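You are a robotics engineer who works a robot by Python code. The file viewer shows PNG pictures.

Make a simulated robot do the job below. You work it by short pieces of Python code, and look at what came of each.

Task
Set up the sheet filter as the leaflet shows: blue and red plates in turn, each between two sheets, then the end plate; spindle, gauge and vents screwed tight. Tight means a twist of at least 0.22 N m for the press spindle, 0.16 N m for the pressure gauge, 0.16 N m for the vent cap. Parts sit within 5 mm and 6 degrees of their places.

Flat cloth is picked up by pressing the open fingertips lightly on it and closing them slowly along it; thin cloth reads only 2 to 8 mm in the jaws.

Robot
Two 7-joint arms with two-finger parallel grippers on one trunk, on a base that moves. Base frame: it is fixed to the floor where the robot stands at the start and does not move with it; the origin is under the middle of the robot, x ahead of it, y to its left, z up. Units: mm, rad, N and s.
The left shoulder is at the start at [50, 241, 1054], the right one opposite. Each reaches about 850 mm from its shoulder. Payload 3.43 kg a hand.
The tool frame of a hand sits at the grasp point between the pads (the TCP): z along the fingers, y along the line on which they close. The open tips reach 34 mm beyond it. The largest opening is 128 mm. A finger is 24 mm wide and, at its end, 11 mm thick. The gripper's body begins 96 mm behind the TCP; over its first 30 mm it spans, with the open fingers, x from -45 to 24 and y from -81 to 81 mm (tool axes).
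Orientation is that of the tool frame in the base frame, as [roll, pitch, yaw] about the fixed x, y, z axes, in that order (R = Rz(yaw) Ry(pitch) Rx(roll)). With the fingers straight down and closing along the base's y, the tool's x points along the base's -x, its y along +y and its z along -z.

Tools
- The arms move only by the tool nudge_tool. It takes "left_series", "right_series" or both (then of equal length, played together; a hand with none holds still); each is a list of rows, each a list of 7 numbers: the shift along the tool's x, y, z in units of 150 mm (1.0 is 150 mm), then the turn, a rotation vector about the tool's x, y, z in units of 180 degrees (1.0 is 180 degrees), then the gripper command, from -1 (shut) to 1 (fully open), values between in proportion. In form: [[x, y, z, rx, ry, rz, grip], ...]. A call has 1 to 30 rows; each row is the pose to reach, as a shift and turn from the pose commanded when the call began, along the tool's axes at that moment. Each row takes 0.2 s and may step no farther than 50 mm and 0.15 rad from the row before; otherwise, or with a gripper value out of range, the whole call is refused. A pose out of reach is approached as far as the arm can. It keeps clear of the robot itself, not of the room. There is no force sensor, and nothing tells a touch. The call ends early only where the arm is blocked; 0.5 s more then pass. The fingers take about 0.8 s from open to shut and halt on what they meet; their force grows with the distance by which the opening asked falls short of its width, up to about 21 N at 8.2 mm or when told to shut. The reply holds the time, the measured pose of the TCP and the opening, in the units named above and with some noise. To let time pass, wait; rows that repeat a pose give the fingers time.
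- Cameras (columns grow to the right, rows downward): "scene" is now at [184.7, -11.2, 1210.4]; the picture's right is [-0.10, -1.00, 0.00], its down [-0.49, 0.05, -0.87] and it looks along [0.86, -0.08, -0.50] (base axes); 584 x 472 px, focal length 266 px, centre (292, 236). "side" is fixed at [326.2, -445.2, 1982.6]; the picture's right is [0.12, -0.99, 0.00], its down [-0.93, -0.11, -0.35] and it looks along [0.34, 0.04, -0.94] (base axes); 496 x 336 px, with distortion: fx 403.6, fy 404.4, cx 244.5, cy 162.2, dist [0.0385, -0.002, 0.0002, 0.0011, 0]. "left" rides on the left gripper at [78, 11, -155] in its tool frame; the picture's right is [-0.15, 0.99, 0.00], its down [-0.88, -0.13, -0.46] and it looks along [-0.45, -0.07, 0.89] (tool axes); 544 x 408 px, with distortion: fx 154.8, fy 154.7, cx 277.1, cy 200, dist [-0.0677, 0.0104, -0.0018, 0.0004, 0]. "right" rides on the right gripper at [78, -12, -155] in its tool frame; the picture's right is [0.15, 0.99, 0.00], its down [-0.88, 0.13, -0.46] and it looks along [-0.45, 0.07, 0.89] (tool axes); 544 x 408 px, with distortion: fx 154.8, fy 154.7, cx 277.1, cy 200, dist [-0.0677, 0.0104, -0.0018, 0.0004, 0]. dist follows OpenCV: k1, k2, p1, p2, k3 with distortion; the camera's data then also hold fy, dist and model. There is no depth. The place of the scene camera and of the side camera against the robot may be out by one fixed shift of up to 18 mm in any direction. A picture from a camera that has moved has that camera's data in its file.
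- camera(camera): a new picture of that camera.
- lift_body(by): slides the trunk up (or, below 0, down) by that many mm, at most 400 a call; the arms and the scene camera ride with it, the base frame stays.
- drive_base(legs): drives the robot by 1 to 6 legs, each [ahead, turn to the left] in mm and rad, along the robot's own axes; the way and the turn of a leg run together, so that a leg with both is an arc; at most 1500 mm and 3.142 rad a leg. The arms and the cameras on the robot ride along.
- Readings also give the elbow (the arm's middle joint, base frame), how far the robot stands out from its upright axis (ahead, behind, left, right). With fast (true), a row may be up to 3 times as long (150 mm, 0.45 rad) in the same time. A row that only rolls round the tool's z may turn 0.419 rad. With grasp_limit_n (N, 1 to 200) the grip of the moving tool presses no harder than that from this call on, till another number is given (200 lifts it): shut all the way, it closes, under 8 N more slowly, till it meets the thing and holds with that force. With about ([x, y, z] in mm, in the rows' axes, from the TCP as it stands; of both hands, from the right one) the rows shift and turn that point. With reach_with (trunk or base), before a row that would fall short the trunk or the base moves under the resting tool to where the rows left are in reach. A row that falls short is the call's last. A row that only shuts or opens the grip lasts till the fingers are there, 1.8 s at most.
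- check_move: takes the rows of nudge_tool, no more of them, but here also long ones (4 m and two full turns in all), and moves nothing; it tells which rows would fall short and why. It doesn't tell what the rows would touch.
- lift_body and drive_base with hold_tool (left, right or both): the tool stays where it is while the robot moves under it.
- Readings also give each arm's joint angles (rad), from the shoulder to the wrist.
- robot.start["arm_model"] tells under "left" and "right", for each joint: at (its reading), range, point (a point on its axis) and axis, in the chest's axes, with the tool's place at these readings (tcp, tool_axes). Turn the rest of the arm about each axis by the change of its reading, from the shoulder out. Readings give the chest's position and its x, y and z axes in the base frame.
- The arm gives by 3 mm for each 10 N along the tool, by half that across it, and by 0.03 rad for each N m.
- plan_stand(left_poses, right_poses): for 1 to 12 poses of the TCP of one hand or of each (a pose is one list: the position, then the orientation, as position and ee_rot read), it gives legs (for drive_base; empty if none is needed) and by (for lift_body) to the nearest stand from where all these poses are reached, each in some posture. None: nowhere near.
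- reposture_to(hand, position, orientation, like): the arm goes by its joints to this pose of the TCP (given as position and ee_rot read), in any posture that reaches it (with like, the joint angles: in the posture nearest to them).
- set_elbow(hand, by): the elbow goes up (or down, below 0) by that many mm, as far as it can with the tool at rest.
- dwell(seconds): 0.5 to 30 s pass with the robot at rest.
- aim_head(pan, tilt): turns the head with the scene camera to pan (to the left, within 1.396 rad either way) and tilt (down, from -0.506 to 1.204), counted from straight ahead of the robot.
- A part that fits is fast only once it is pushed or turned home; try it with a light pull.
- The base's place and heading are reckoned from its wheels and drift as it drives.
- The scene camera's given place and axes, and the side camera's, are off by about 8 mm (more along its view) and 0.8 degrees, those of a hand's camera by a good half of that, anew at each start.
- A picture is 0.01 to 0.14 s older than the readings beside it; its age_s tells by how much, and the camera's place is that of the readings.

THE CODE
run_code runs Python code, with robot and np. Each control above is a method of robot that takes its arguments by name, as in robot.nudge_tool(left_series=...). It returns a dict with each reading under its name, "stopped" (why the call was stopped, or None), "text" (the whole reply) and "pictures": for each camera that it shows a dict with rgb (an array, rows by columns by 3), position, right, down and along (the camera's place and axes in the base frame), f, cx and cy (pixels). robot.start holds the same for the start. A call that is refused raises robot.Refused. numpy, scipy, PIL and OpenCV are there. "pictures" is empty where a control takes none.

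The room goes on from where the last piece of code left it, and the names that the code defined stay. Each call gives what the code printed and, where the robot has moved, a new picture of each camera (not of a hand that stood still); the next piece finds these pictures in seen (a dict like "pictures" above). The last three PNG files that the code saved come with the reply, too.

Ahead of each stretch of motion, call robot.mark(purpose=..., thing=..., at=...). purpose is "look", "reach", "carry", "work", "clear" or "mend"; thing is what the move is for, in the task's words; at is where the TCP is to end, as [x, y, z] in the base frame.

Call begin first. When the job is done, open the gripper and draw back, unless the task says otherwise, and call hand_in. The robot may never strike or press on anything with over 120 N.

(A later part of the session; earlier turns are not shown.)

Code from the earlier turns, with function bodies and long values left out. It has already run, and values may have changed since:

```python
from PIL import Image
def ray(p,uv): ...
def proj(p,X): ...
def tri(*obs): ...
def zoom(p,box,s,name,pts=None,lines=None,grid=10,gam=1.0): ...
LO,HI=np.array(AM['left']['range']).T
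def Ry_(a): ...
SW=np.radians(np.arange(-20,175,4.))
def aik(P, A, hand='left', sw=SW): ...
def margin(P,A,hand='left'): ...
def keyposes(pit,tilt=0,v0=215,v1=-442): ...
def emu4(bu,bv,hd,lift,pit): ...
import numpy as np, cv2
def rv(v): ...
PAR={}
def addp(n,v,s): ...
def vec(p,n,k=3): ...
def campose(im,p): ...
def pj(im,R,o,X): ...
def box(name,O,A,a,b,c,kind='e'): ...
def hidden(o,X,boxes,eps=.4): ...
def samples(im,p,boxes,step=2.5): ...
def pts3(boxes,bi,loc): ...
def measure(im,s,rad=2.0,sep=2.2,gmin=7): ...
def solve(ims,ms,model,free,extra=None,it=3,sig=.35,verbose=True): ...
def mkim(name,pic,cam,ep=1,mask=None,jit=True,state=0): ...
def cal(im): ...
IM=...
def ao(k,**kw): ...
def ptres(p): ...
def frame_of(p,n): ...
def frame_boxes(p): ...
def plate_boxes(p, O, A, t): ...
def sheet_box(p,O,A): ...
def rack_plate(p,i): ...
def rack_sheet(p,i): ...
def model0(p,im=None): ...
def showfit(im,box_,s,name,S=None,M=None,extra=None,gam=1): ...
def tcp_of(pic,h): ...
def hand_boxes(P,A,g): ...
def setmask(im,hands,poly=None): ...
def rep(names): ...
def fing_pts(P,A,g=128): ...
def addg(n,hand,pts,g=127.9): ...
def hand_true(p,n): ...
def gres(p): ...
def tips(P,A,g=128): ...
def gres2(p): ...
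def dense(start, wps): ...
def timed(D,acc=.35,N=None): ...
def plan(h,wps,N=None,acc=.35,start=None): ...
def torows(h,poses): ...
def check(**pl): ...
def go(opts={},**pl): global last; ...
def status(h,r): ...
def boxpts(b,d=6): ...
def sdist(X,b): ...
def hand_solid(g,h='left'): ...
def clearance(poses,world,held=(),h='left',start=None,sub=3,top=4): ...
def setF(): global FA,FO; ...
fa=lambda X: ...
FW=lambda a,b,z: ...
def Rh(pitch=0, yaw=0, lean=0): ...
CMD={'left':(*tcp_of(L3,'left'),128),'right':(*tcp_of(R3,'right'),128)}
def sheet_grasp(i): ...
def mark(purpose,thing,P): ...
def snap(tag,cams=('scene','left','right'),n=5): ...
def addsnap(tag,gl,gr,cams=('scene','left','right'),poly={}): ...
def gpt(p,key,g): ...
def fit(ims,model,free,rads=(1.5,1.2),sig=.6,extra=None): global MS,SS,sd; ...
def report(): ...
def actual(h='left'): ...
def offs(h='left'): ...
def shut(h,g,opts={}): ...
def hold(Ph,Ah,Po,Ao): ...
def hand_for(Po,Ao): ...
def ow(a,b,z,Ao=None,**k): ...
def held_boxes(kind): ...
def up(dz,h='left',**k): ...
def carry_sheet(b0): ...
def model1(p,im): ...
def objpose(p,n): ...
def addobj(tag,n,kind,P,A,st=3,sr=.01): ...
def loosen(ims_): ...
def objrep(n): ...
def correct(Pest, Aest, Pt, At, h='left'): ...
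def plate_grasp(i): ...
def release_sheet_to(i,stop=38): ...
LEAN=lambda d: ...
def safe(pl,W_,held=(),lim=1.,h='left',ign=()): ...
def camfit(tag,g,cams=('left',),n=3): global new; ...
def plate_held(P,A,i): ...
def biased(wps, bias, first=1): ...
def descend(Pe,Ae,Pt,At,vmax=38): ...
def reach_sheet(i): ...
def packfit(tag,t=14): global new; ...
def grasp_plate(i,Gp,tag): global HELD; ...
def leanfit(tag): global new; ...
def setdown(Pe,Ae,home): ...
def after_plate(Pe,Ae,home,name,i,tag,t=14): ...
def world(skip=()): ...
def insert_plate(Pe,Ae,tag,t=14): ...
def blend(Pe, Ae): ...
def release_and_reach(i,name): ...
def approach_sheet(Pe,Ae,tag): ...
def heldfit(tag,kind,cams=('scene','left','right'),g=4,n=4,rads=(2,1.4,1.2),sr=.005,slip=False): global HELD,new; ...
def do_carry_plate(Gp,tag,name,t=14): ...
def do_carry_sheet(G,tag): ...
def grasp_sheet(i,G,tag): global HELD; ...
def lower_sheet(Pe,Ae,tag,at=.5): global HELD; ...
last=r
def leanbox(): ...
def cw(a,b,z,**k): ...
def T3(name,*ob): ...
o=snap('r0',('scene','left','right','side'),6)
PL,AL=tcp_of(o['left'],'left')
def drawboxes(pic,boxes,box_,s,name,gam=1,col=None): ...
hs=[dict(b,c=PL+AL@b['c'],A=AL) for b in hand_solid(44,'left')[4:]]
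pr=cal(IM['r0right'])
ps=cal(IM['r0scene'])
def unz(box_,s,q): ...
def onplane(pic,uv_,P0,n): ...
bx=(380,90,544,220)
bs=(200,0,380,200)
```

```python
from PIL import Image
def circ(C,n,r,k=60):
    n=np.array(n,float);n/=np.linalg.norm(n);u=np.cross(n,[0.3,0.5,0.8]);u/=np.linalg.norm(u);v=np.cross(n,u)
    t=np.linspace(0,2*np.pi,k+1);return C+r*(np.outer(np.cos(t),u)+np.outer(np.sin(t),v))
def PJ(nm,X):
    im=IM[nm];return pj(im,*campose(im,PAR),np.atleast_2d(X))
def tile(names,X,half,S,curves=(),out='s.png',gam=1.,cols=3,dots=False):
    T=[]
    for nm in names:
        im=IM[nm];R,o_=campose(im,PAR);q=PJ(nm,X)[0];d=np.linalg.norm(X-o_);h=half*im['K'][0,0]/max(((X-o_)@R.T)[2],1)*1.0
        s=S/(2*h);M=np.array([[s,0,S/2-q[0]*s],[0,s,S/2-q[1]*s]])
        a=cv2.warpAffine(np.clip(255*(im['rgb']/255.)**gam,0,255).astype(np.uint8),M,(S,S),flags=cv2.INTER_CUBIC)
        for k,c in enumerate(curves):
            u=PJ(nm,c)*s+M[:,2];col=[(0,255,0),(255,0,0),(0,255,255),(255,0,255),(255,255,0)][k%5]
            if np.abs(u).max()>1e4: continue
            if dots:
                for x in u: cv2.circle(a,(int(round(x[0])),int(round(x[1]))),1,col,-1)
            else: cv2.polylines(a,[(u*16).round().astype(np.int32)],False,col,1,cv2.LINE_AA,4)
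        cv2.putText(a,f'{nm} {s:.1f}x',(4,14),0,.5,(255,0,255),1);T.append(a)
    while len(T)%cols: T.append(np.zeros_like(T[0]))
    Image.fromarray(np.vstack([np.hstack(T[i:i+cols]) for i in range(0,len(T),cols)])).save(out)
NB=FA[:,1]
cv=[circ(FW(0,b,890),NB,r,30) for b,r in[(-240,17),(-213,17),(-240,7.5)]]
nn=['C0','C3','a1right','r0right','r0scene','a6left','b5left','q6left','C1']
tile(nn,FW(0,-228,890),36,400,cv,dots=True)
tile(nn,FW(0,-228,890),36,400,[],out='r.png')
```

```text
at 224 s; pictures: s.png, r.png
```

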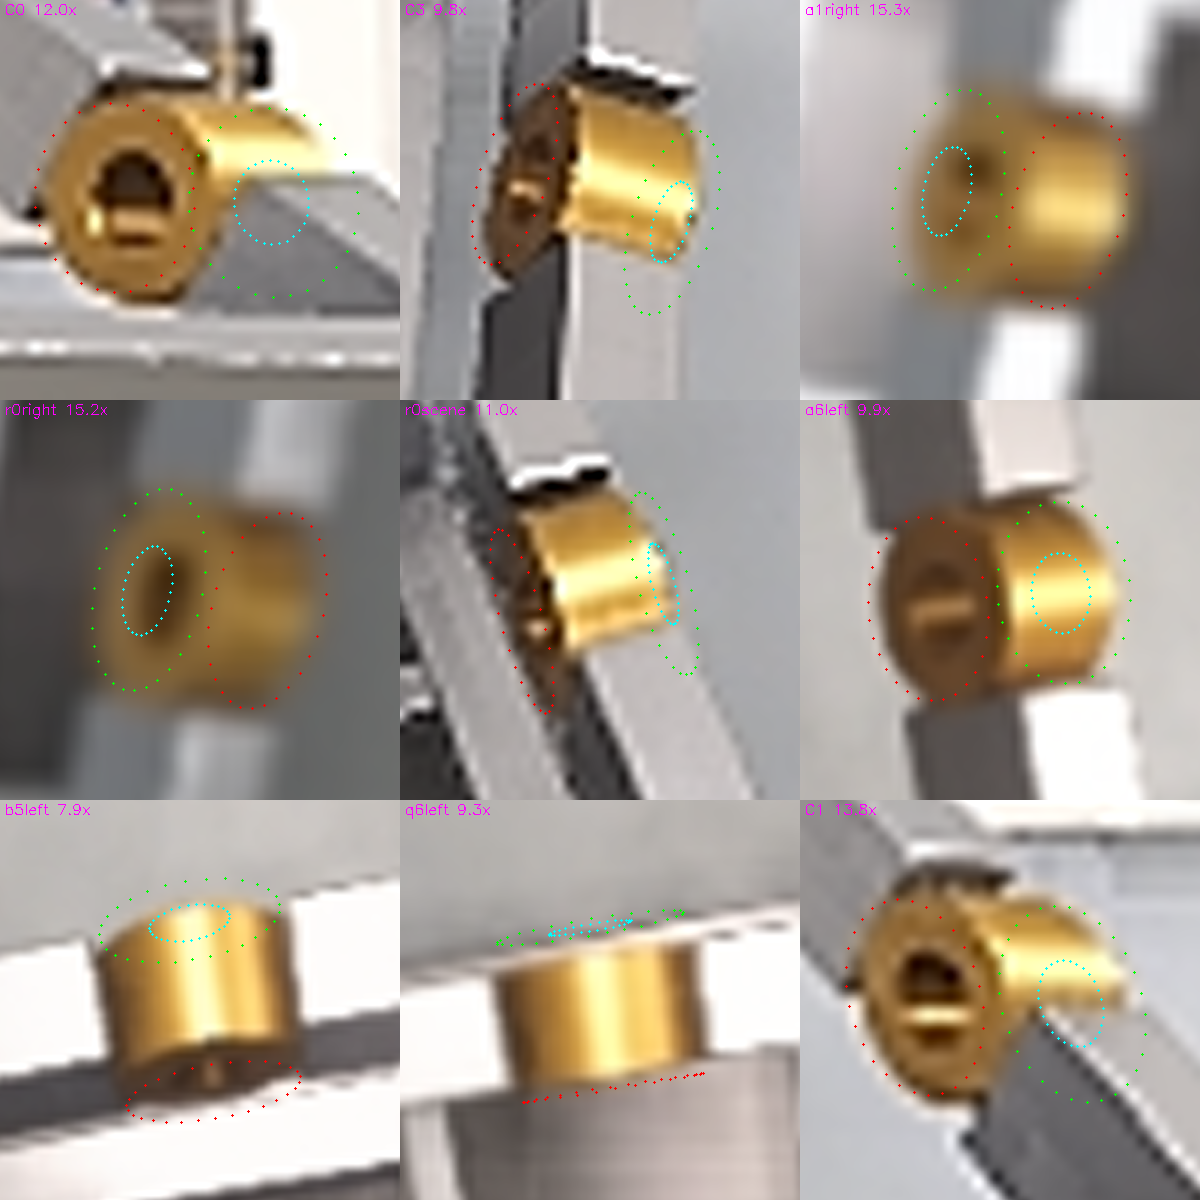

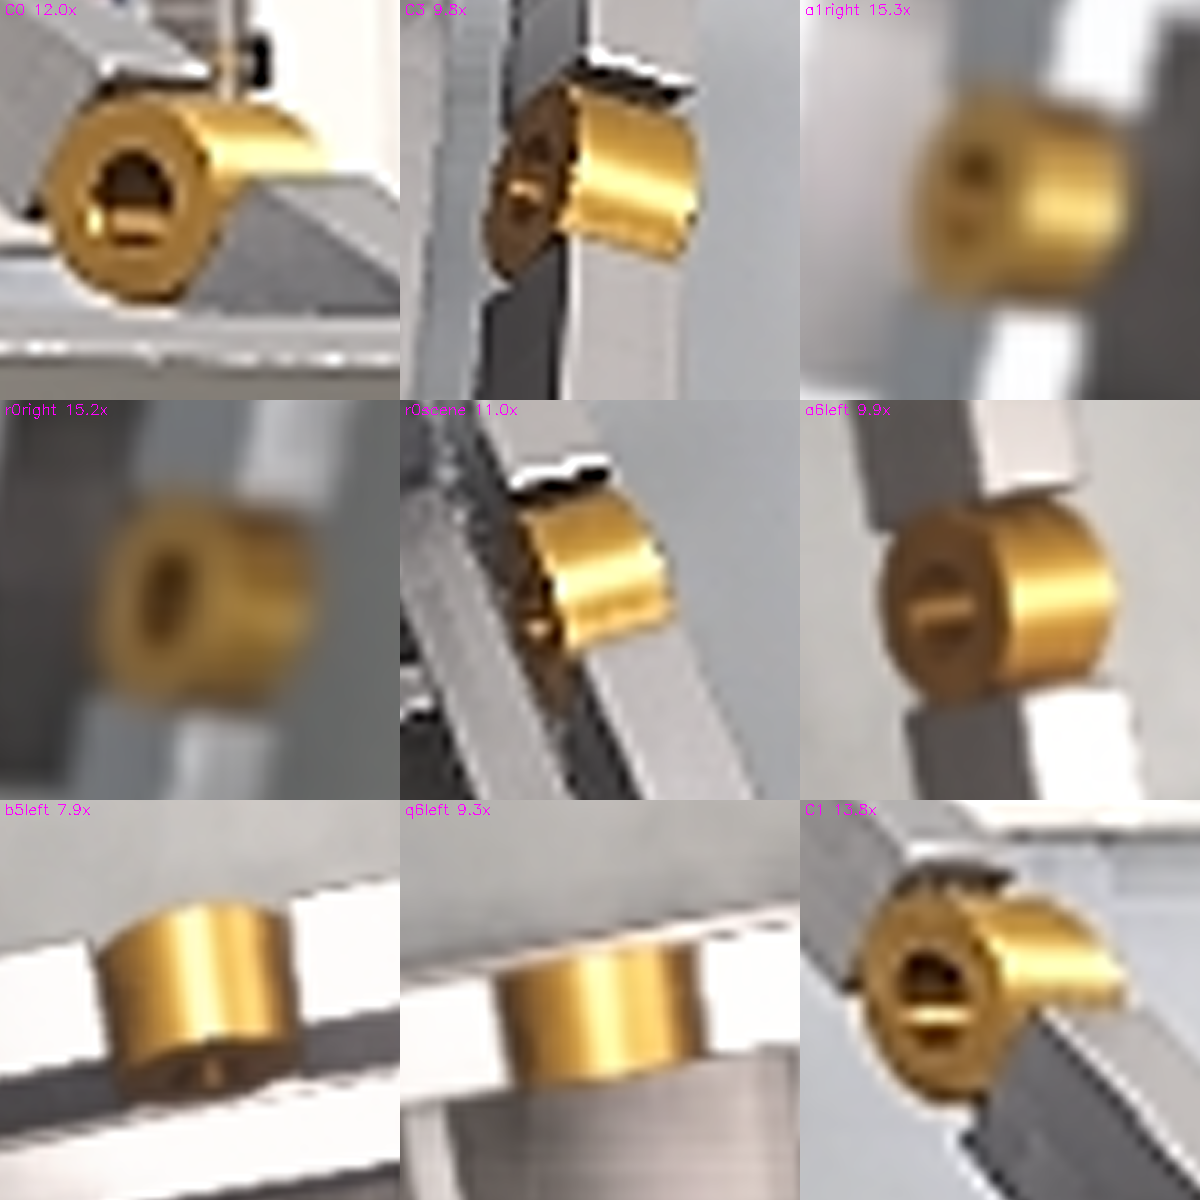

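```python
src='''
def cyl(C,A,r,z0,z1,o,n=48,ns=8,rims=(0,1),sil=True):
    # cylinder about A[:,2]; returns points, tangents, visible
    ol=(o-C)@A;t=np.arange(n)*2*np.pi/n;X=[];T=[];V=[];rad=np.c_[np.cos(t),np.sin(t),0*t];tan=np.c_[-np.sin(t),np.cos(t),0*t]
    front=rad[:,:2]@ol[:2]>r*1.0
    for k in rims:
        z=(z0,z1)[k];face=(ol[2]<z0) if k==0 else (ol[2]>z1)
        X.append(rad*r+[0,0,z]);T.append(tan);V.append(front|face)
    if sil:
        d=np.hypot(*ol[:2]);a0=np.arctan2(ol[1],ol[0]);da=np.arccos(min(r/d,1))
        for s in(-1,1):
            zz=np.linspace(z0,z1,ns+2)[1:-1];X.append(np.c_[np.full(ns,r*np.cos(a0+s*da)),np.full(ns,r*np.sin(a0+s*da)),zz]);T.append(np.tile([0,0,1.],(ns,1)));V.append(np.full(ns,d>r*1.2))
    return C+np.vstack(X)@A.T,np.vstack(T)@A.T,np.concatenate(V)
def ring(C,A,r,z,vis,n=32):
    t=np.arange(n)*2*np.pi/n
    return C+np.c_[r*np.cos(t),r*np.sin(t),z+0*t]@A.T,np.c_[-np.sin(t),np.cos(t),0*t]@A.T,np.full(n,bool(vis))
def cat(*L): return tuple(np.concatenate([l[k] for l in L]) for k in range(3))
def cfit(names,fun,p,sg,rads=(2.,1.5,1.2),occ=None,gmin=7,sig=.4,off=0,verbose=True,wt={}):
    global CM
    free=list(sg);p0=dict(p);p=dict(p)
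    for nm in names:
        if off:
            for k in 'uv': p0[nm+k]=p[nm+k]=0.;sg={**sg,nm+k:off};free.append(nm+k)
    def pr(p,nm,X): return PJ(nm,X)+([p[nm+'u'],p[nm+'v']] if off else 0)
    for rad in rads:
        CM={}
        for nm in names:
            im=IM[nm];o_=campose(im,PAR)[1];X,T,V=fun(p,o_,nm);q=pr(p,nm,X);t=pr(p,nm,X+.2*T)-q;L=np.linalg.norm(t,axis=1);t/=np.maximum(L,1e-9)[:,None]
            H,W_=im['rgb'].shape[:2];V=V&(q[:,0]>4)&(q[:,0]<W_-5)&(q[:,1]>4)&(q[:,1]<H-5)&(L>.25*np.median(L))
            if occ is not None: V=V&~hidden(o_,X,occ(p,nm) if callable(occ) else occ)
            if im.get('cmask') is not None:
                qi=np.clip(q.round().astype(int),0,[W_-1,H-1]);V&=im['cmask'][qi[:,1],qi[:,0]]==0
            i=np.nonzero(V)[0]
            if len(i)<2: continue
            CM[nm]=measure(im,dict(bi=i,q=q[i],n=np.c_[-t[i,1],t[i,0]],eid=np.zeros(len(i)),ridge=np.zeros(len(i),bool)),rad,gmin=gmin)
        def res(p):
            r=[]
            for nm,m in CM.items():
                X=fun(p,campose(IM[nm],PAR)[1],nm)[0][m['bi']];r.append(((pr(p,nm,X)-m['m'])*m['n']).sum(1)*m['w']/sig*wt.get(nm,1))
            return np.concatenate(r)
        for it in range(2):
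            r0=res(p);J=np.array([(res({**p,n:p[n]+sg[n]*1e-3})-r0)*1e3 for n in free]).T;x0=np.array([(p[n]-p0[n])/sg[n] for n in free]);dx=np.zeros(len(free))
            for _ in range(6):
                r=r0+J@dx;w=1/(1+(r/1.2)**2)/4;Hh=J.T@(J*w[:,None])+np.eye(len(free));dx=-np.linalg.solve(Hh,J.T@(w*r0)+x0)
            for k,n in enumerate(free): p[n]+=dx[k]*sg[n]
    sd=np.sqrt(np.diag(np.linalg.inv(Hh)))
    if verbose: print('n',len(r),'med',round(float(np.median(np.abs(r))*sig),2),' '.join(f'{n}={p[n]:.3f}±{sd[k]*sg[n]:.2f}' for k,n in enumerate(free) if n[:-1] not in names),{nm:(round(p[nm+'u'],1),round(p[nm+'v'],1)) for nm in names} if off else '')
    return p
def ctile(names,X,half,S,fun,p,out='s.png',gam=1.,cols=3,occ=None,meas_=True):
    T=[]
    for nm in names:
        im=IM[nm];R,o_=campose(im,PAR);q=PJ(nm,X)[0];h=half*im['K'][0,0]/max(((X-o_)@R.T)[2],1)
        s=S/(2*h);M=np.array([[s,0,S/2-q[0]*s],[0,s,S/2-q[1]*s]])
        a=cv2.warpAffine(np.clip(255*(im['rgb']/255.)**gam,0,255).astype(np.uint8),M,(S,S),flags=cv2.INTER_CUBIC)
        Y,_,V=fun(p,o_,nm)
        if occ is not None: V=V&~hidden(o_,Y,occ(p,nm) if callable(occ) else occ)
        for x in (PJ(nm,Y[V])+[p.get(nm+'u',0),p.get(nm+'v',0)])*s+M[:,2] if V.any() else []:
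            if np.abs(x).max()<1e4: cv2.circle(a,(int(round(x[0])),int(round(x[1]))),1,(0,255,0),-1)
        if meas_ and nm in CM:
            for x in CM[nm]['m']*s+M[:,2]: cv2.circle(a,(int(round(x[0])),int(round(x[1]))),1,(255,0,255),-1)
        cv2.putText(a,f'{nm} {s:.1f}x',(4,14),0,.5,(255,0,255),1);T.append(a)
    while len(T)%cols: T.append(np.zeros_like(T[0]))
    Image.fromarray(np.vstack([np.hstack(T[i:i+cols]) for i in range(0,len(T),cols)])).save(out)
'''
open('cf.py','w').write(src);exec(src)
AB=FA@np.array([[0,0,1],[1,0,0],[0,1,0.]]).T   # columns: z, a, b
def nutfun(p,o_,nm):
    C=FW(p['a'],0,p['z']);ob=fa(o_)[1]
    return cat(cyl(C,AB,p['R'],p['b0'],p['b1'],o_),ring(C,AB,p['r'],p['b0'],ob<p['b0']-100),ring(C,AB,p['r'],p['b1'],ob>p['b1']+150))
occN=[box('cr',FO,FA,(s_*17,s_*110),(-235.5,-214.5),(872,907.5),kind='o') for s_ in(-1,1)]
nn=['C0','C3','a1right','r0right','r0scene','a6left','b5left','q6left','C1']
pn=cfit(nn,nutfun,dict(a=0,z=890,R=17.5,r=7.5,b0=-235,b1=-215),dict(a=3,z=3,R=2,r=2,b0=3,b1=3),occ=occN)
pn=cfit(nn,nutfun,pn,dict(a=3,z=3,R=2,r=2,b0=3,b1=3),occ=occN,off=.25)
ctile(nn,FW(0,-228,890),36,400,nutfun,pn,occ=occN)
print({k:round(PAR[k],1) for k in ['tz','hz','rt','rh','ct','cb0','cbw','lt','hw','hT']})
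```

```text
n 586 med 0.19 a=-0.051±0.20 z=890.254±0.22 R=18.565±0.17 r=7.975±0.22 b0=-235.293±0.18 b1=-215.949±0.14 
n 587 med 0.16 a=-0.062±0.30 z=890.255±0.40 R=18.585±0.17 r=7.981±0.22 b0=-235.229±0.25 b1=-215.915±0.23 {'C0': (np.float64(0.0), np.float64(-0.0)), 'C3': (np.float64(0.0), np.float64(0.1)), 'a1right': (np.float64(0.1), np.float64(0.0)), 'r0right': (np.float64(-0.2), np.float64(0.1)), 'r0scene': (np.float64(-0.2), np.float64(0.0)), 'a6left': (np.float64(0.0), np.float64(0.0)), 'b5left': (np.float64(-0.0), np.float64(-0.1)), 'q6left': (np.float64(0.0), np.float64(0.2)), 'C1': (np.float64(0.1), np.float64(0.0))}
{'tz': 743.0, 'hz': np.float64(1000.1), 'rt': np.float64(933.9), 'rh': np.float64(23.4), 'ct': np.float64(906.5), 'cb0': np.float64(216.1), 'cbw': np.float64(18.9), 'lt': np.float64(789.0), 'hw': np.float64(116.8), 'hT': np.float64(38.3)}
at 224 s; pictures: s.png
```

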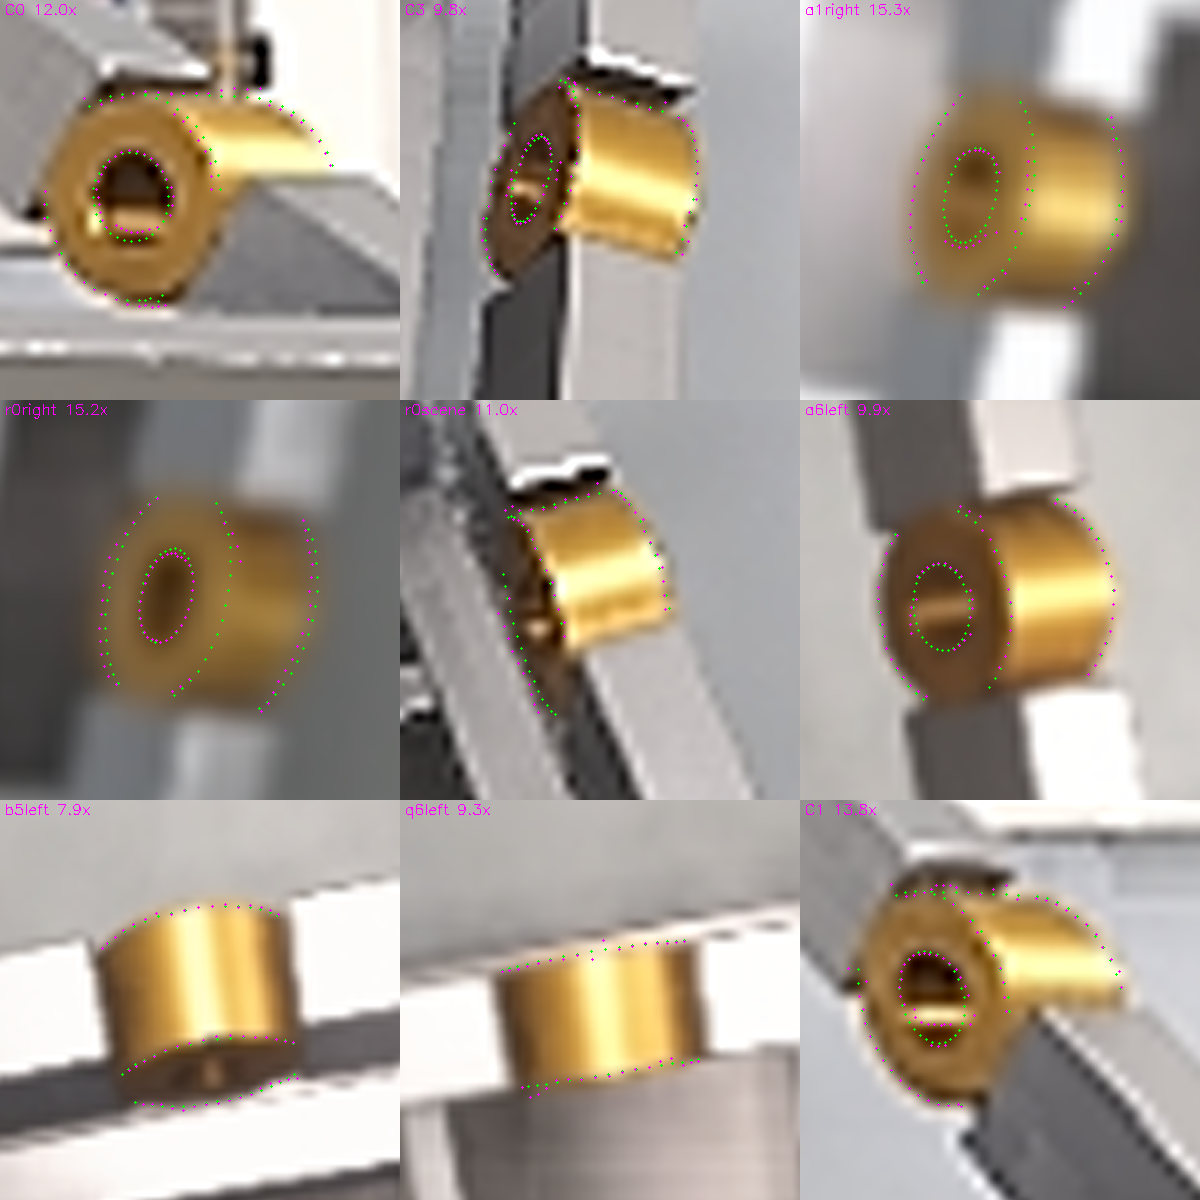

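```python
K0=FW(-80.2,-450.8,855)
seenK=[]
for nm,im in IM.items():
    R,o_=campose(im,PAR);c=(K0-o_)@R.T
    if c[2]<50 or np.hypot(c[0],c[1])>2*c[2]: continue
    q=PJ(nm,K0)[0];H,W_=im['rgb'].shape[:2]
    if 12<q[0]<W_-12 and 12<q[1]<H-12 and im['rgb'][int(q[1]),int(q[0])].max()<110: seenK.append(nm)
print([(n,fa(campose(IM[n],PAR)[1]).round().tolist()) for n in seenK if 'right' not in n or n[0] in 'Rar'])
IM['r0side']=mkim('r0side',o['side'],'side',1,state='r0')
```

```text
[('S0', [-311.0, -122.0, 1979.0]), ('L3', [-137.0, 101.0, 1349.0]), ('R3', [-64.0, -224.0, 1385.0]), ('R0', [-330.0, 159.0, 1214.0]), ('R1', [-330.0, 159.0, 1383.0]), ('L1', [-452.0, 469.0, 1348.0]), ('a1right', [2.0, -506.0, 1285.0]), ('a4left', [-29.0, -25.0, 1320.0]), ('a4right', [2.0, -506.0, 1284.0]), ('a4side', [-311.0, -122.0, 1979.0]), ('a5left', [-25.0, -23.0, 1310.0]), ('a5right', [2.0, -506.0, 1284.0]), ('a6left', [-27.0, -25.0, 1163.0]), ('a6right', [1.0, -506.0, 1284.0]), ('c4left', [-26.0, -41.0, 1319.0]), ('c5left', [-26.0, -44.0, 1164.0]), ('e2left', [-26.0, -58.0, 1320.0]), ('e3left', [-26.0, -61.0, 1164.0]), ('g2left', [-27.0, -78.0, 1323.0]), ('g3left', [-30.0, -76.0, 1165.0]), ('i2left', [-27.0, -94.0, 1320.0]), ('i2bleft', [-31.0, -97.0, 1318.0]), ('i2cleft', [-23.0, -96.0, 1328.0]), ('i3left', [-19.0, -93.0, 1178.0]), ('k2left', [-26.0, -114.0, 1326.0]), ('k3left', [-29.0, -116.0, 1169.0]), ('m3left', [-8.0, -229.0, 1345.0]), ('n2left', [-25.0, -133.0, 1329.0]), ('n3left', [-26.0, -134.0, 1165.0]), ('o3left', [-6.0, -248.0, 1339.0]), ('p2left', [-25.0, -152.0, 1327.0]), ('p3left', [-24.0, -153.0, 1171.0]), ('q3scene', [-262.0, -97.0, 1332.0]), ('q3left', [-7.0, -251.0, 1341.0]), ('q4scene', [-262.0, -98.0, 1333.0]), ('q5scene', [-263.0, -97.0, 1333.0]), ('q6scene', [-263.0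, -97.0, 1333.0]), ('r0scene', [-263.0, -97.0, 1333.0]), ('r0right', [3.0, -508.0, 1282.0])]
at 224 s; pictures: none, as the robot has not moved
```

```python
src2='''
def knob(C,A,p,z0,z1,o,th,n=72):
    t=np.arange(n)*2*np.pi/n;rf=lambda t:p['r0']+p['r1']*np.cos(6*t)+p.get('r2',0)*np.cos(12*t)
    xy=lambda t:np.c_[rf(t)*np.cos(t+th),rf(t)*np.sin(t+th)];Q=xy(t);T=xy(t+1e-4)-Q;T/=np.linalg.norm(T,axis=1)[:,None];N=np.c_[T[:,1],-T[:,0]]
    ol=(o-C)@A;d=ol[:2]-Q;front=(d*N).sum(1)>.2*np.linalg.norm(d,axis=1);X=[];V=[]
    for z,face in((z0,ol[2]<z0),(z1,ol[2]>z1)): X.append(np.c_[Q,np.full(n,z)]);V.append(front|face)
    T=np.c_[T,np.zeros(n)]
    return C+np.vstack(X)@A.T,np.vstack([T,T])@A.T,np.concatenate(V)
def boxc(b,o,n=10):
    ol=(o-b['c'])@b['A'];X=[];T=[];V=[]
    for ax in range(3):
        i,j=[k for k in range(3) if k!=ax]
        for s in(-1,1):
            for t in(-1,1):
                l=np.zeros((n,3));l[:,i]=s;l[:,j]=t;l[:,ax]=np.linspace(-1,1,n+2)[1:-1]
                X.append(b['c']+(l*b['h'])@b['A'].T);T.append(np.tile(b['A'][:,ax],(n,1)));V.append(np.full(n,s*ol[i]>b['h'][i] or t*ol[j]>b['h'][j]))
    return np.vstack(X),np.vstack(T),np.concatenate(V)
'''
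open('cf.py','a').write(src2);exec(src2)
def knobfun(p,o_,nm): return knob(FW(p['a'],p['b'],0),FA,p,p['z0'],p['z1'],o_,p['th'])
pk=dict(a=-80.2,b=-450.8,z0=846,z1=864.5,r0=27,r1=1.8,r2=0,th=0.)
kn=['r0scene','r0right','r0side','a4left','a6left','q3left','R3','L3','k3left']
CM={}
ctile(kn,K0,60,400,knobfun,pk)
```

```text
at 224 s; pictures: s.png
```

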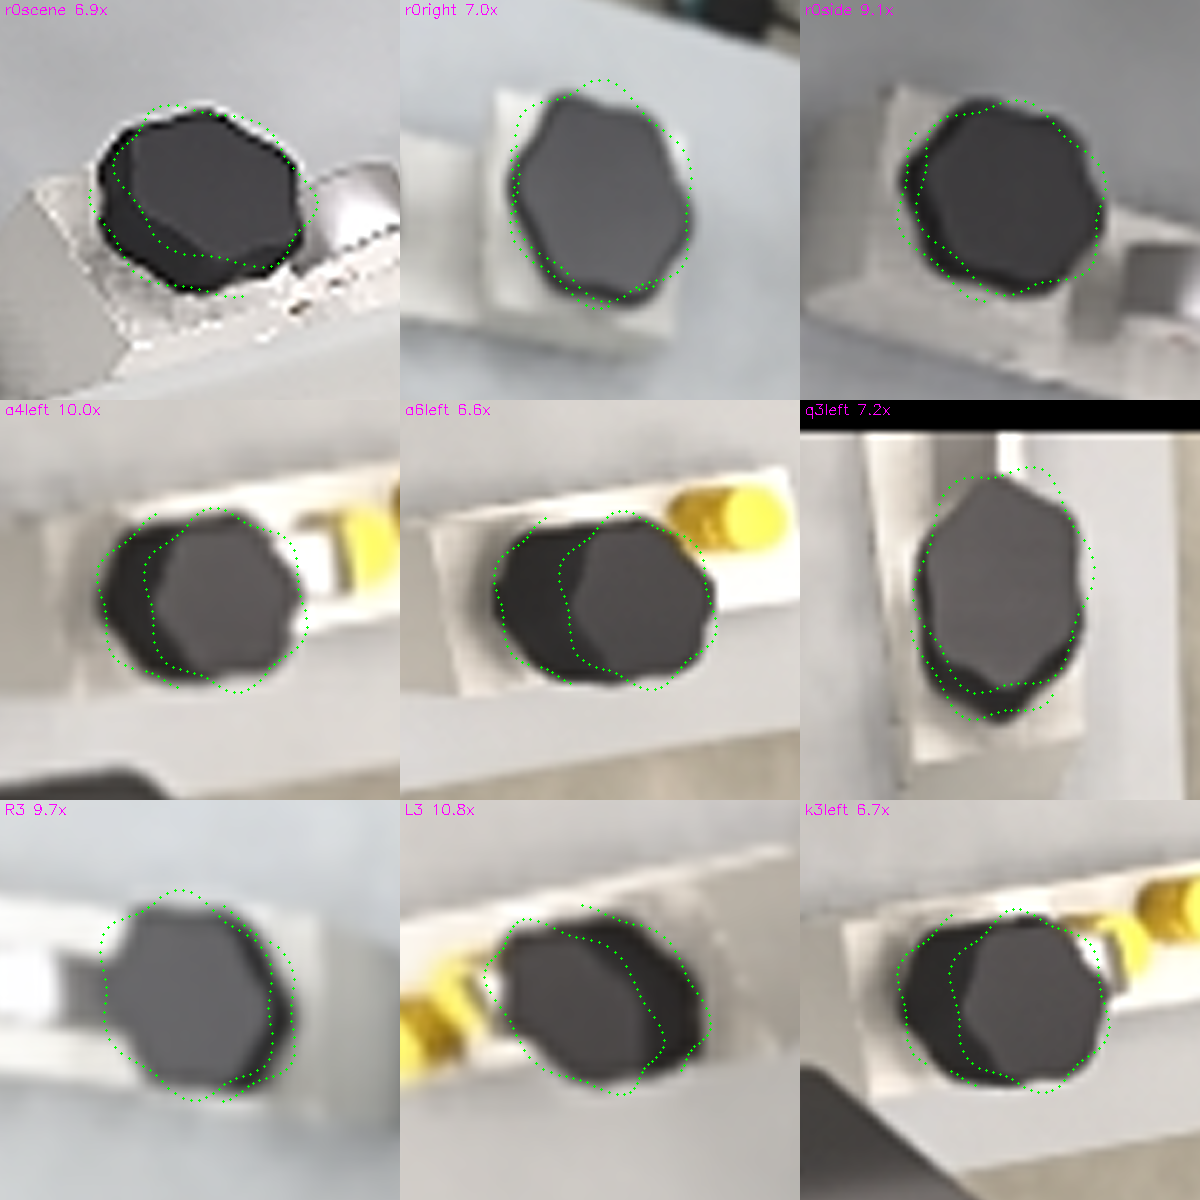

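```python
pk=dict(a=-80.2,b=-450.8,z0=844.5,z1=864.5,r0=25.8,r1=1.6,r2=0,th=np.pi/6)
sgk=dict(a=3,b=3,z0=3,z1=3,r0=2,r1=1,r2=.4,th=.1)
pk=cfit(kn,knobfun,pk,sgk,off=.3)
ctile(kn,K0,60,400,knobfun,pk)
def blockfun(p,o_,nm):
    A=FA@rv([0,0,p['th']]);return boxc(box('b',FW(p['a'],p['b'],0),A,(-p['w'],p['w']),(-p['l'],p['l']),(p['z0'],p['z1'])),o_,14)
occK=[box('k',FW(pk['a'],pk['b'],0),FA@rv([0,0,t]),(-26,26),(-16,16),(843,866),kind='o') for t in np.arange(3)*np.pi/3]+[box('g',FO,FA,(-100,-60),(-565,-505),(740,818),kind='o')]
pb=cfit(kn,blockfun,dict(a=-80.2,b=-450.8,w=30,l=30,z0=745,z1=834,th=0.),dict(a=3,b=3,w=3,l=3,z0=5,z1=5,th=.05),occ=occK,gmin=5,off=.3,rads=(2.5,2,1.5))
ctile(kn,FW(-80,-451,810),80,400,blockfun,pb,out='r.png',occ=occK,gam=1.6)
```

```text
n 894 med 0.22 a=-79.957±0.26 b=-450.759±0.41 z0=843.690±0.59 z1=865.918±0.50 r0=24.869±0.10 r1=1.403±0.11 r2=0.027±0.11 th=0.525±0.01 {'r0scene': (np.float64(-0.2), np.float64(0.2)), 'r0right': (np.float64(-0.1), np.float64(0.3)), 'r0side': (np.float64(0.2), np.float64(-0.1)), 'a4left': (np.float64(0.0), np.float64(-0.1)), 'a6left': (np.float64(0.1), np.float64(0.2)), 'q3left': (np.float64(-0.0), np.float64(0.4)), 'R3': (np.float64(-0.2), np.float64(0.1)), 'L3': (np.float64(0.0), np.float64(-0.0)), 'k3left': (np.float64(0.3), np.float64(0.3))}
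n 771 med 0.24 a=-78.965±0.31 b=-450.315±0.51 w=30.011±0.19 l=29.809±0.32 z0=747.422±1.20 z1=832.018±0.78 th=0.005±0.01 {'r0scene': (np.float64(0.0), np.float64(0.2)), 'r0right': (np.float64(0.2), np.float64(0.1)), 'r0side': (np.float64(0.2), np.float64(0.2)), 'a4left': (np.float64(0.1), np.float64(-0.1)), 'a6left': (np.float64(-0.0), np.float64(0.1)), 'q3left': (np.float64(-0.2), np.float64(0.2)), 'R3': (np.float64(-0.1), np.float64(0.1)), 'L3': (np.float64(-0.1), np.float64(0.1)), 'k3left': (np.float64(0.1), np.float64(0.0))}
at 224 s; pictures: s.png, r.png
```

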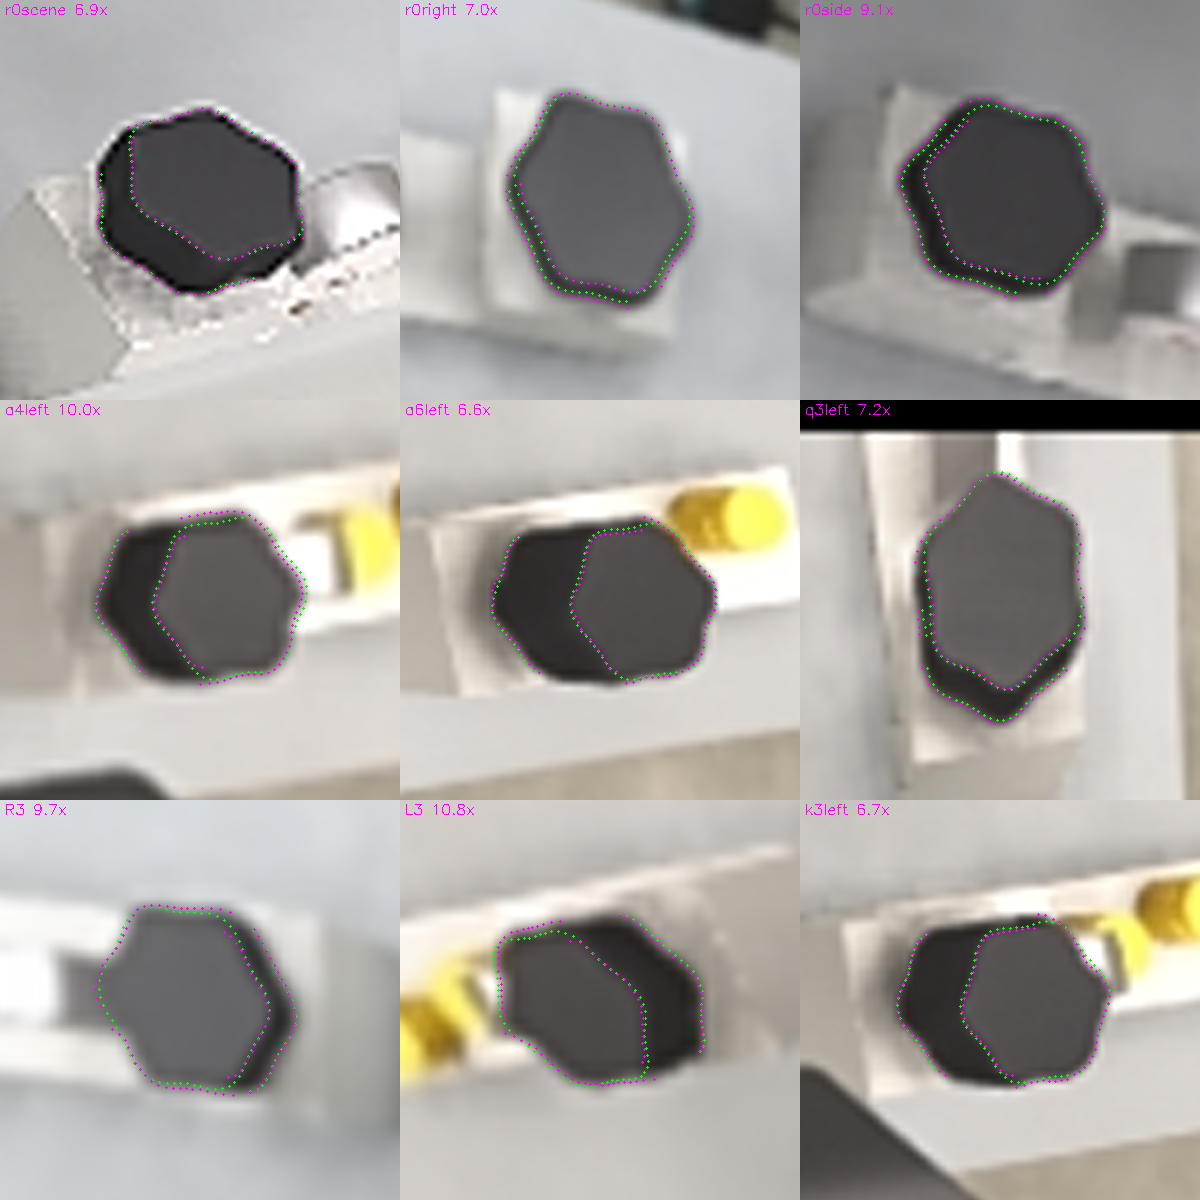

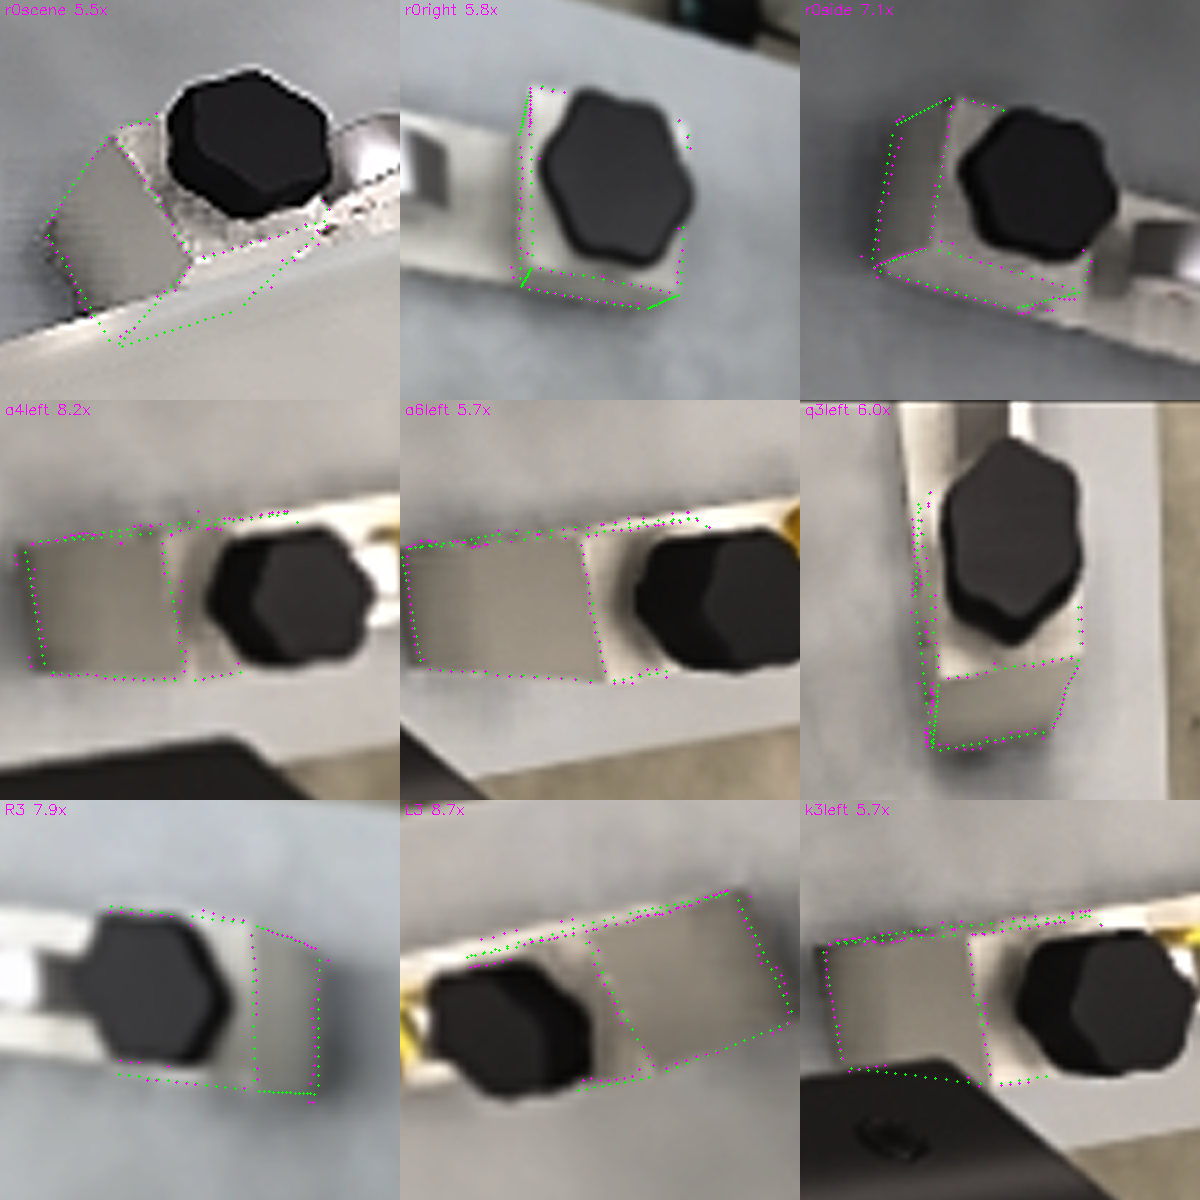

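```python
CH=np.array(last['chest position']);CA=np.array(last['chest axes']).T
print(fa(CH))
def qs(P,A,h='right',da=0,db=0,dz=0,dh=0):
    C=CH+FA@[da,db,dz];R=rv([0,0,dh])@CA
    return aik(R.T@(P-C),R.T@A,h)
def best(P,A,h='right',**k):
    r=qs(P,A,h,**k)
    if r is None: return 'far'
    q,E,Wp=r;m=np.minimum(q-LO,HI-q)[:,:6];m[:,3]=np.minimum(m[:,3],q[:,3]-.45);m=m.min(1);i=np.argmax(m)
    return f"m {m[i]:.2f} sw {np.degrees(SW[i]):.0f} q {q[i].round(2)} "+''.join('#' if x>0 else '.' for x in m)
print(best(CMD['right'][0],CMD['right'][1]))
RI=lambda phi:Rh(0,0,-np.pi/2)@rv([0,0,phi])
print(RI(0).T@FA)
for k in [dict(),dict(dz=-100),dict(dz=-200),dict(db=-100),dict(db=-100,dz=-100),dict(db=-200),dict(db=-200,dz=-100)]:
    print(k)
    print(' grasp',best(FW(-80,-451,874),Rh(0,0,0),**k))
    print(' lift ',best(FW(-80,-451,985),Rh(0,0,0),**k))
    print(' pre  ',best(FW(0,-385,890),RI(0),**k))
    print(' home ',best(FW(0,-280,890),RI(0),**k))
    print(' cap2 ',best(FW(-70,-649,785),Rh(0,0,0),**k))
    for a_ in(-85,0,85): print(' stud ',best(FW(a_,20,1045),Rh(0,0,0),**k))
```

```text
[-399.92  -57.55 1223.2 ]
m 0.36 sw 100 q [ 2.31  1.06 -2.2   1.32 -0.86  1.62 -2.94] ....................##############...............
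[[-1. -0.  0.]
 [ 0.  0.  1.]
 [ 0.  1. -0.]]
{}
 grasp m 0.38 sw 76 q [-0.16  1.19 -0.02  2.13 -1.99  1.62 -2.62] .................###############.................
 lift  m 0.30 sw 84 q [-0.2   1.47  0.24  2.21 -1.62  1.66 -2.52] .....................#######.....................
 pre   m 0.24 sw 116 q [ 0.79  0.97 -1.52  0.77 -0.03  1.77  2.39] .................#############################...
 home  m 0.61 sw 112 q [ 0.82  1.   -1.59  1.18  0.01  1.39  2.37] ........###################################......
 cap2  m 0.95 sw 108 q [ 0.12  1.43 -0.62  1.4  -1.64  1.05  3.04] #.........###########################............
 stud  m 0.40 sw 100 q [ 1.79 -0.   -1.58  1.77 -1.35  1.52 -1.38] ......................###########################
 stud  m 0.40 sw 96 q [ 1.73 -0.   -1.57  1.48 -1.41  1.59 -1.65] .....................############################
 stud  m 0.31 sw 96 q [ 1.72 -0.09 -1.59  1.09 -1.43  1.61 -1.96] ..................#############################..
{'dz': -100}
 grasp m 0.30 sw 84 q [-0.19  1.46  0.21  2.21 -1.65  1.65 -2.53] .....................#######.....................
 lift  m 0.15 sw 80 q [ 1.8   1.54 -1.45  2.15 -1.37  1.86 -2.5 ] .......................###.......................
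 pre   m 0.38 sw 112 q [ 0.98  1.23 -1.57  1.18 -0.    1.63  2.55] ..............###########################........
 home  m 0.72 sw 108 q [ 1.02  1.22 -1.61  1.5   0.02  1.28  2.54] ........###############################..........
 cap2  m 0.57 sw 88 q [-0.55  1.36  0.43  1.57 -1.76  1.44  3.05] ..............#################..................
 stud  m 0.41 sw 112 q [ 2.09  0.01 -1.56  1.65 -1.05  1.55 -1.5 ] ........................#########################
 stud  m 0.38 sw 108 q [ 2.02 -0.02 -1.6   1.36 -1.13  1.63 -1.75] ........................#########################
 stud  m 0.26 sw 100 q [ 1.91 -0.14 -1.55  0.94 -1.29  1.75 -2.03] ......................##########################.
{'dz': -200}
 grasp m 0.16 sw 80 q [ 1.17  1.54 -0.85  2.16 -1.4   1.84 -2.5 ] .......................###.......................
 lift  m 0.04 sw 84 q [ 2.92  1.33 -2.38  1.98 -1.11  1.94 -2.52] .........................##......................
 pre   m 0.43 sw 104 q [ 1.21  1.4  -1.58  1.39  0.    1.57  2.78] ...........#########################.............
 home  m 0.78 sw 100 q [ 1.16  1.36 -1.51  1.7  -0.01  1.23  2.79] ......#############################..............
 cap2  m 0.31 sw 80 q [-0.74  1.4   0.87  1.63 -1.69  1.7   3.07] ...................########.................#####
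 stud  m 0.39 sw 128 q [ 2.41 -0.02 -1.64  1.42 -0.73  1.62 -1.71] ...........................######################
 stud  m 0.30 sw 128 q [ 2.34 -0.1  -1.77  1.11 -0.77  1.69 -1.96] ...........................######################
 stud  m 0.11 sw 112 q [ 2.13 -0.29 -1.64  0.56 -1.08  1.9  -2.23] ............................###################..
{'db': -100}
 grasp m 0.25 sw 68 q [ 0.26  1.05 -0.51  2.26 -2.09  1.74 -2.29] .................##################..............
 lift  m 0.17 sw 76 q [ 0.83  1.24 -0.76  2.34 -1.67  1.8  -2.14] .....................############................
 pre   m 0.60 sw 112 q [ 0.82  1.   -1.58  1.16  0.    1.41  2.38] .........##################################......
 home  m 0.90 sw 104 q [ 0.83  0.91 -1.61  1.37  0.02  1.11  2.36] ...#######################################.......
 cap2  m 0.78 sw 96 q [-0.15  1.32 -0.29  1.73 -1.91  1.19 -2.9 ] #.........##########################.............
 stud  m 0.08 sw 100 q [ 1.78 -0.33 -1.57  1.36 -1.36  1.55 -1.45] .....................###################.........
 stud  m 0.05 sw 96 q [ 1.72 -0.35 -1.56  1.05 -1.43  1.61 -1.74] ......................###############............
 stud  m -0.17 sw 96 q [ 1.71 -0.57 -1.58  0.39 -1.45  1.64 -2.18] .................................................
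{'db': -100, 'dz': -100}
 grasp m 0.17 sw 76 q [ 0.78  1.23 -0.74  2.34 -1.71  1.78 -2.15] .....................############................
 lift  m 0.23 sw 88 q [ 2.02  1.29 -1.68  2.28 -1.27  1.73 -2.13] .......................##########................
 pre   m 0.71 sw 108 q [ 1.01  1.22 -1.6   1.49  0.01  1.3   2.55] ........###############################..........
 home  m 0.83 sw 64 q [ 0.26  0.85 -0.52  1.68 -0.67  1.15  3.07] ...####################################..........
 cap2  m 0.56 sw 88 q [-0.53  1.36  0.34  1.89 -1.81  1.45 -2.89] .................#############...................
 stud  m 0.07 sw 116 q [ 2.11 -0.33 -1.57  1.24 -1.03  1.57 -1.58] .........................###################.....
 stud  m 0.01 sw 108 q [ 1.99 -0.39 -1.57  0.89 -1.17  1.69 -1.83] .............................#######.............
 stud  far
{'db': -200}
 grasp m 0.25 sw 68 q [ 0.73  0.87 -1.07  2.26 -2.09  1.74 -1.93] .................#####################...........
 lift  m 0.17 sw 76 q [ 1.2   0.92 -1.17  2.34 -1.67  1.8  -1.77] .....................##################..........
 pre   m 0.88 sw 104 q [ 0.83  0.92 -1.59  1.37  0.02  1.12  2.37] ...#######################################.......
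 home  m 1.00 sw 60 q [ 0.37  0.62 -0.86  1.45 -0.68  1.    2.82] #########################################........
 cap2  m 0.57 sw 80 q [-0.04  1.13 -0.36  1.95 -2.14  1.4  -2.64] #.........##########################.............
 stud  m -0.33 sw 100 q [ 1.78 -0.74 -1.56  0.72 -1.37  1.6  -1.68] .................................................
 stud  far
 stud  far
{'db': -200, 'dz': -100}
 grasp m 0.17 sw 76 q [ 1.16  0.92 -1.18  2.34 -1.71  1.78 -1.78] .....................##################..........
 lift  m 0.23 sw 88 q [ 1.78  0.94 -1.41  2.28 -1.26  1.73 -1.76] .......................#################.........
 pre   m 0.84 sw 64 q [ 0.26  0.86 -0.51  1.68 -0.67  1.16  3.07] ...####################################..........
 home  m 0.76 sw 28 q [ 0.17  0.37 -0.28  1.76 -1.24  1.24 -2.9 ] #######################################..........
 cap2  m 0.39 sw 80 q [-0.04  1.27 -0.14  2.12 -1.93  1.57 -2.58] .................###############.................
 stud  m -0.41 sw 116 q [ 2.1  -0.81 -1.56  0.45 -1.07  1.73 -1.83] .................................................
 stud  far
 stud  far
at 224 s; pictures: none, as the robot has not moved
```

```python
_w2=world
def world(skip=()):
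    B=_w2(skip)
    B+=[box('block',FO,FA,(-110,-49),(-481,-420),(743,833)),box('strip',FO,FA,(-110,-49),(-700,-481),(743,752)),box('endplate',FO,FA,(-102,102),(-149,-130),(786,989)),box('endtab',FO,FA,(-22,22),(-149,-130),(989,1017)),box('nut',FO,FA,(-18.5,18.5),(-235.5,-216),(872,909))]
    B+=[box('stud',FO,FA,(a_-6,a_+6),(13.5,25.5),(1000,1012)) for a_ in(-85,0,85)]
    B+=[box('gauge',FO,FA,(-93,-69),(-558,-508),(750,815)),box('cap1',FO,FA,(-96,-63),(-617,-585),(750,769)),box('cap2',FO,FA,(-86,-53),(-665,-633),(750,770))]
    return [b for b in B if b['name'] not in skip]
print([b['name'] for b in world()])
def hand_solid(g,h='left'):
    O=np.zeros(3);I=np.eye(3);s_=1 if h=='left' else -1
    B=[box('tip',O,I,(-12,12),(s*g/2,s*(g/2+11.5)),(-3,34)) for s in(-1,1)]+[box('finger',O,I,(-12,12),(s*g/2,s*(g/2+20)),(-96,-3)) for s in(-1,1)]
    return B+[box('body',O,I,(-24,24),(-66,66),(-146,-96)),box('bbox',O,I,(-46,-24),(-35,35),(-150,-105)),box('wrist',O,I,(-40,40),(-40,40),(-200,-146)),box('wrist2',O,I,(-50,50),(-50,50),(-290,-200)),box('cam',O,I,(35,102),(s_*11-18,s_*11+18),(-192,-145))]
PKL=FW(0,225,1045);AKL=Rh(0,np.pi/2,0.9)
P0,A0,_=CMD['left']
plL=plan('left',[dict(P=P0+[0,0,62],A=A0,g=62,r=25),dict(P=FW(0,60,1095),r=60),dict(P=PKL,A=AKL)],start=(P0,A0,62))
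print(clearance(plL,world(),start=(P0,A0,62),top=6),len(plL))
print(check(left=plL))
print(best(PKL,AKL,'left'))
AG=Rh(0,-np.pi/6,0);PG=FW(pk['a'],pk['b'],877)
seq=[(PG+[0,0,70],AG,70),(PG,AG,70),(PG+[0,0,115],AG,48),(FW(-30,-430,960),Rh(0,-0.9,-0.8),48),(FW(0,-378,890),RI(np.radians(75)),48),(FW(0,-280,890),RI(np.radians(75)),48)]+[(FW(0,-280,890),RI(np.radians(x)),48) for x in(150,220,285,200,100,45)]
print(check(right=seq))
```

```text
['head', 'rail', 'low', 'post', 'cross', 'rail', 'low', 'post', 'cross', 'lcross', 'base', 'stud', 'stud', 'stud', 'nut', 'table', 'pack', 'packtab', 'packear', 'leaflet', 'block', 'strip', 'endplate', 'endtab', 'nut', 'stud', 'stud', 'stud', 'gauge', 'cap1', 'cap2']
[(('tip', 'endplate'), 6.4, 0), (('tip', 'packtab'), 8.0, 0), (('tip', 'endtab'), 8.0, 0), (('tip', 'pack'), 9.4, 0), (('finger', 'endtab'), 17.4, 0), (('finger', 'packtab'), 20.1, 0)] 12
every row is in reach
m 0.74 sw 92 q [ 1.41  1.43 -1.49  1.77 -0.72  1.27 -1.42] .............###################.................
every row is in reach
at 224 s; pictures: scene, side
```

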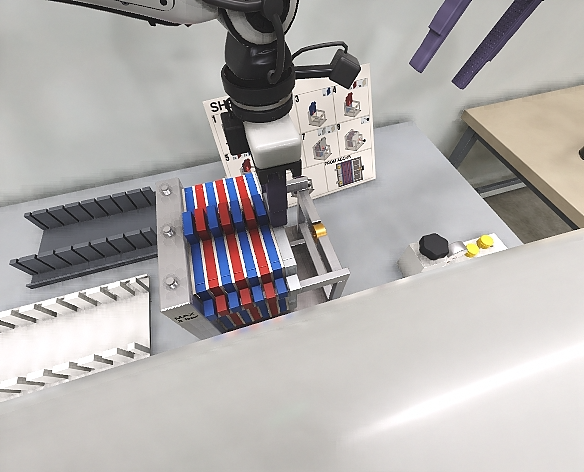

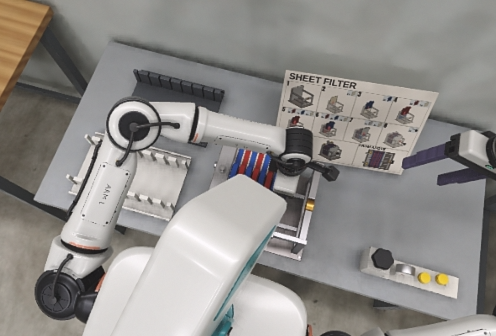

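```python
mark('clear','end plate',PKL)
go(left=[(P0,A0,62)]+plL)
```

```text
left t 228.3 at [  -1.52  222.95 1045.2 ] err [-1.52 -2.05  0.2 ] rot [2.   1.   4.38] open 61.9 q [ 1.76  1.43 -1.88  1.77 -0.67  1.23 -1.45] chest 1222.8
at 228 s; pictures: scene, left, side
```

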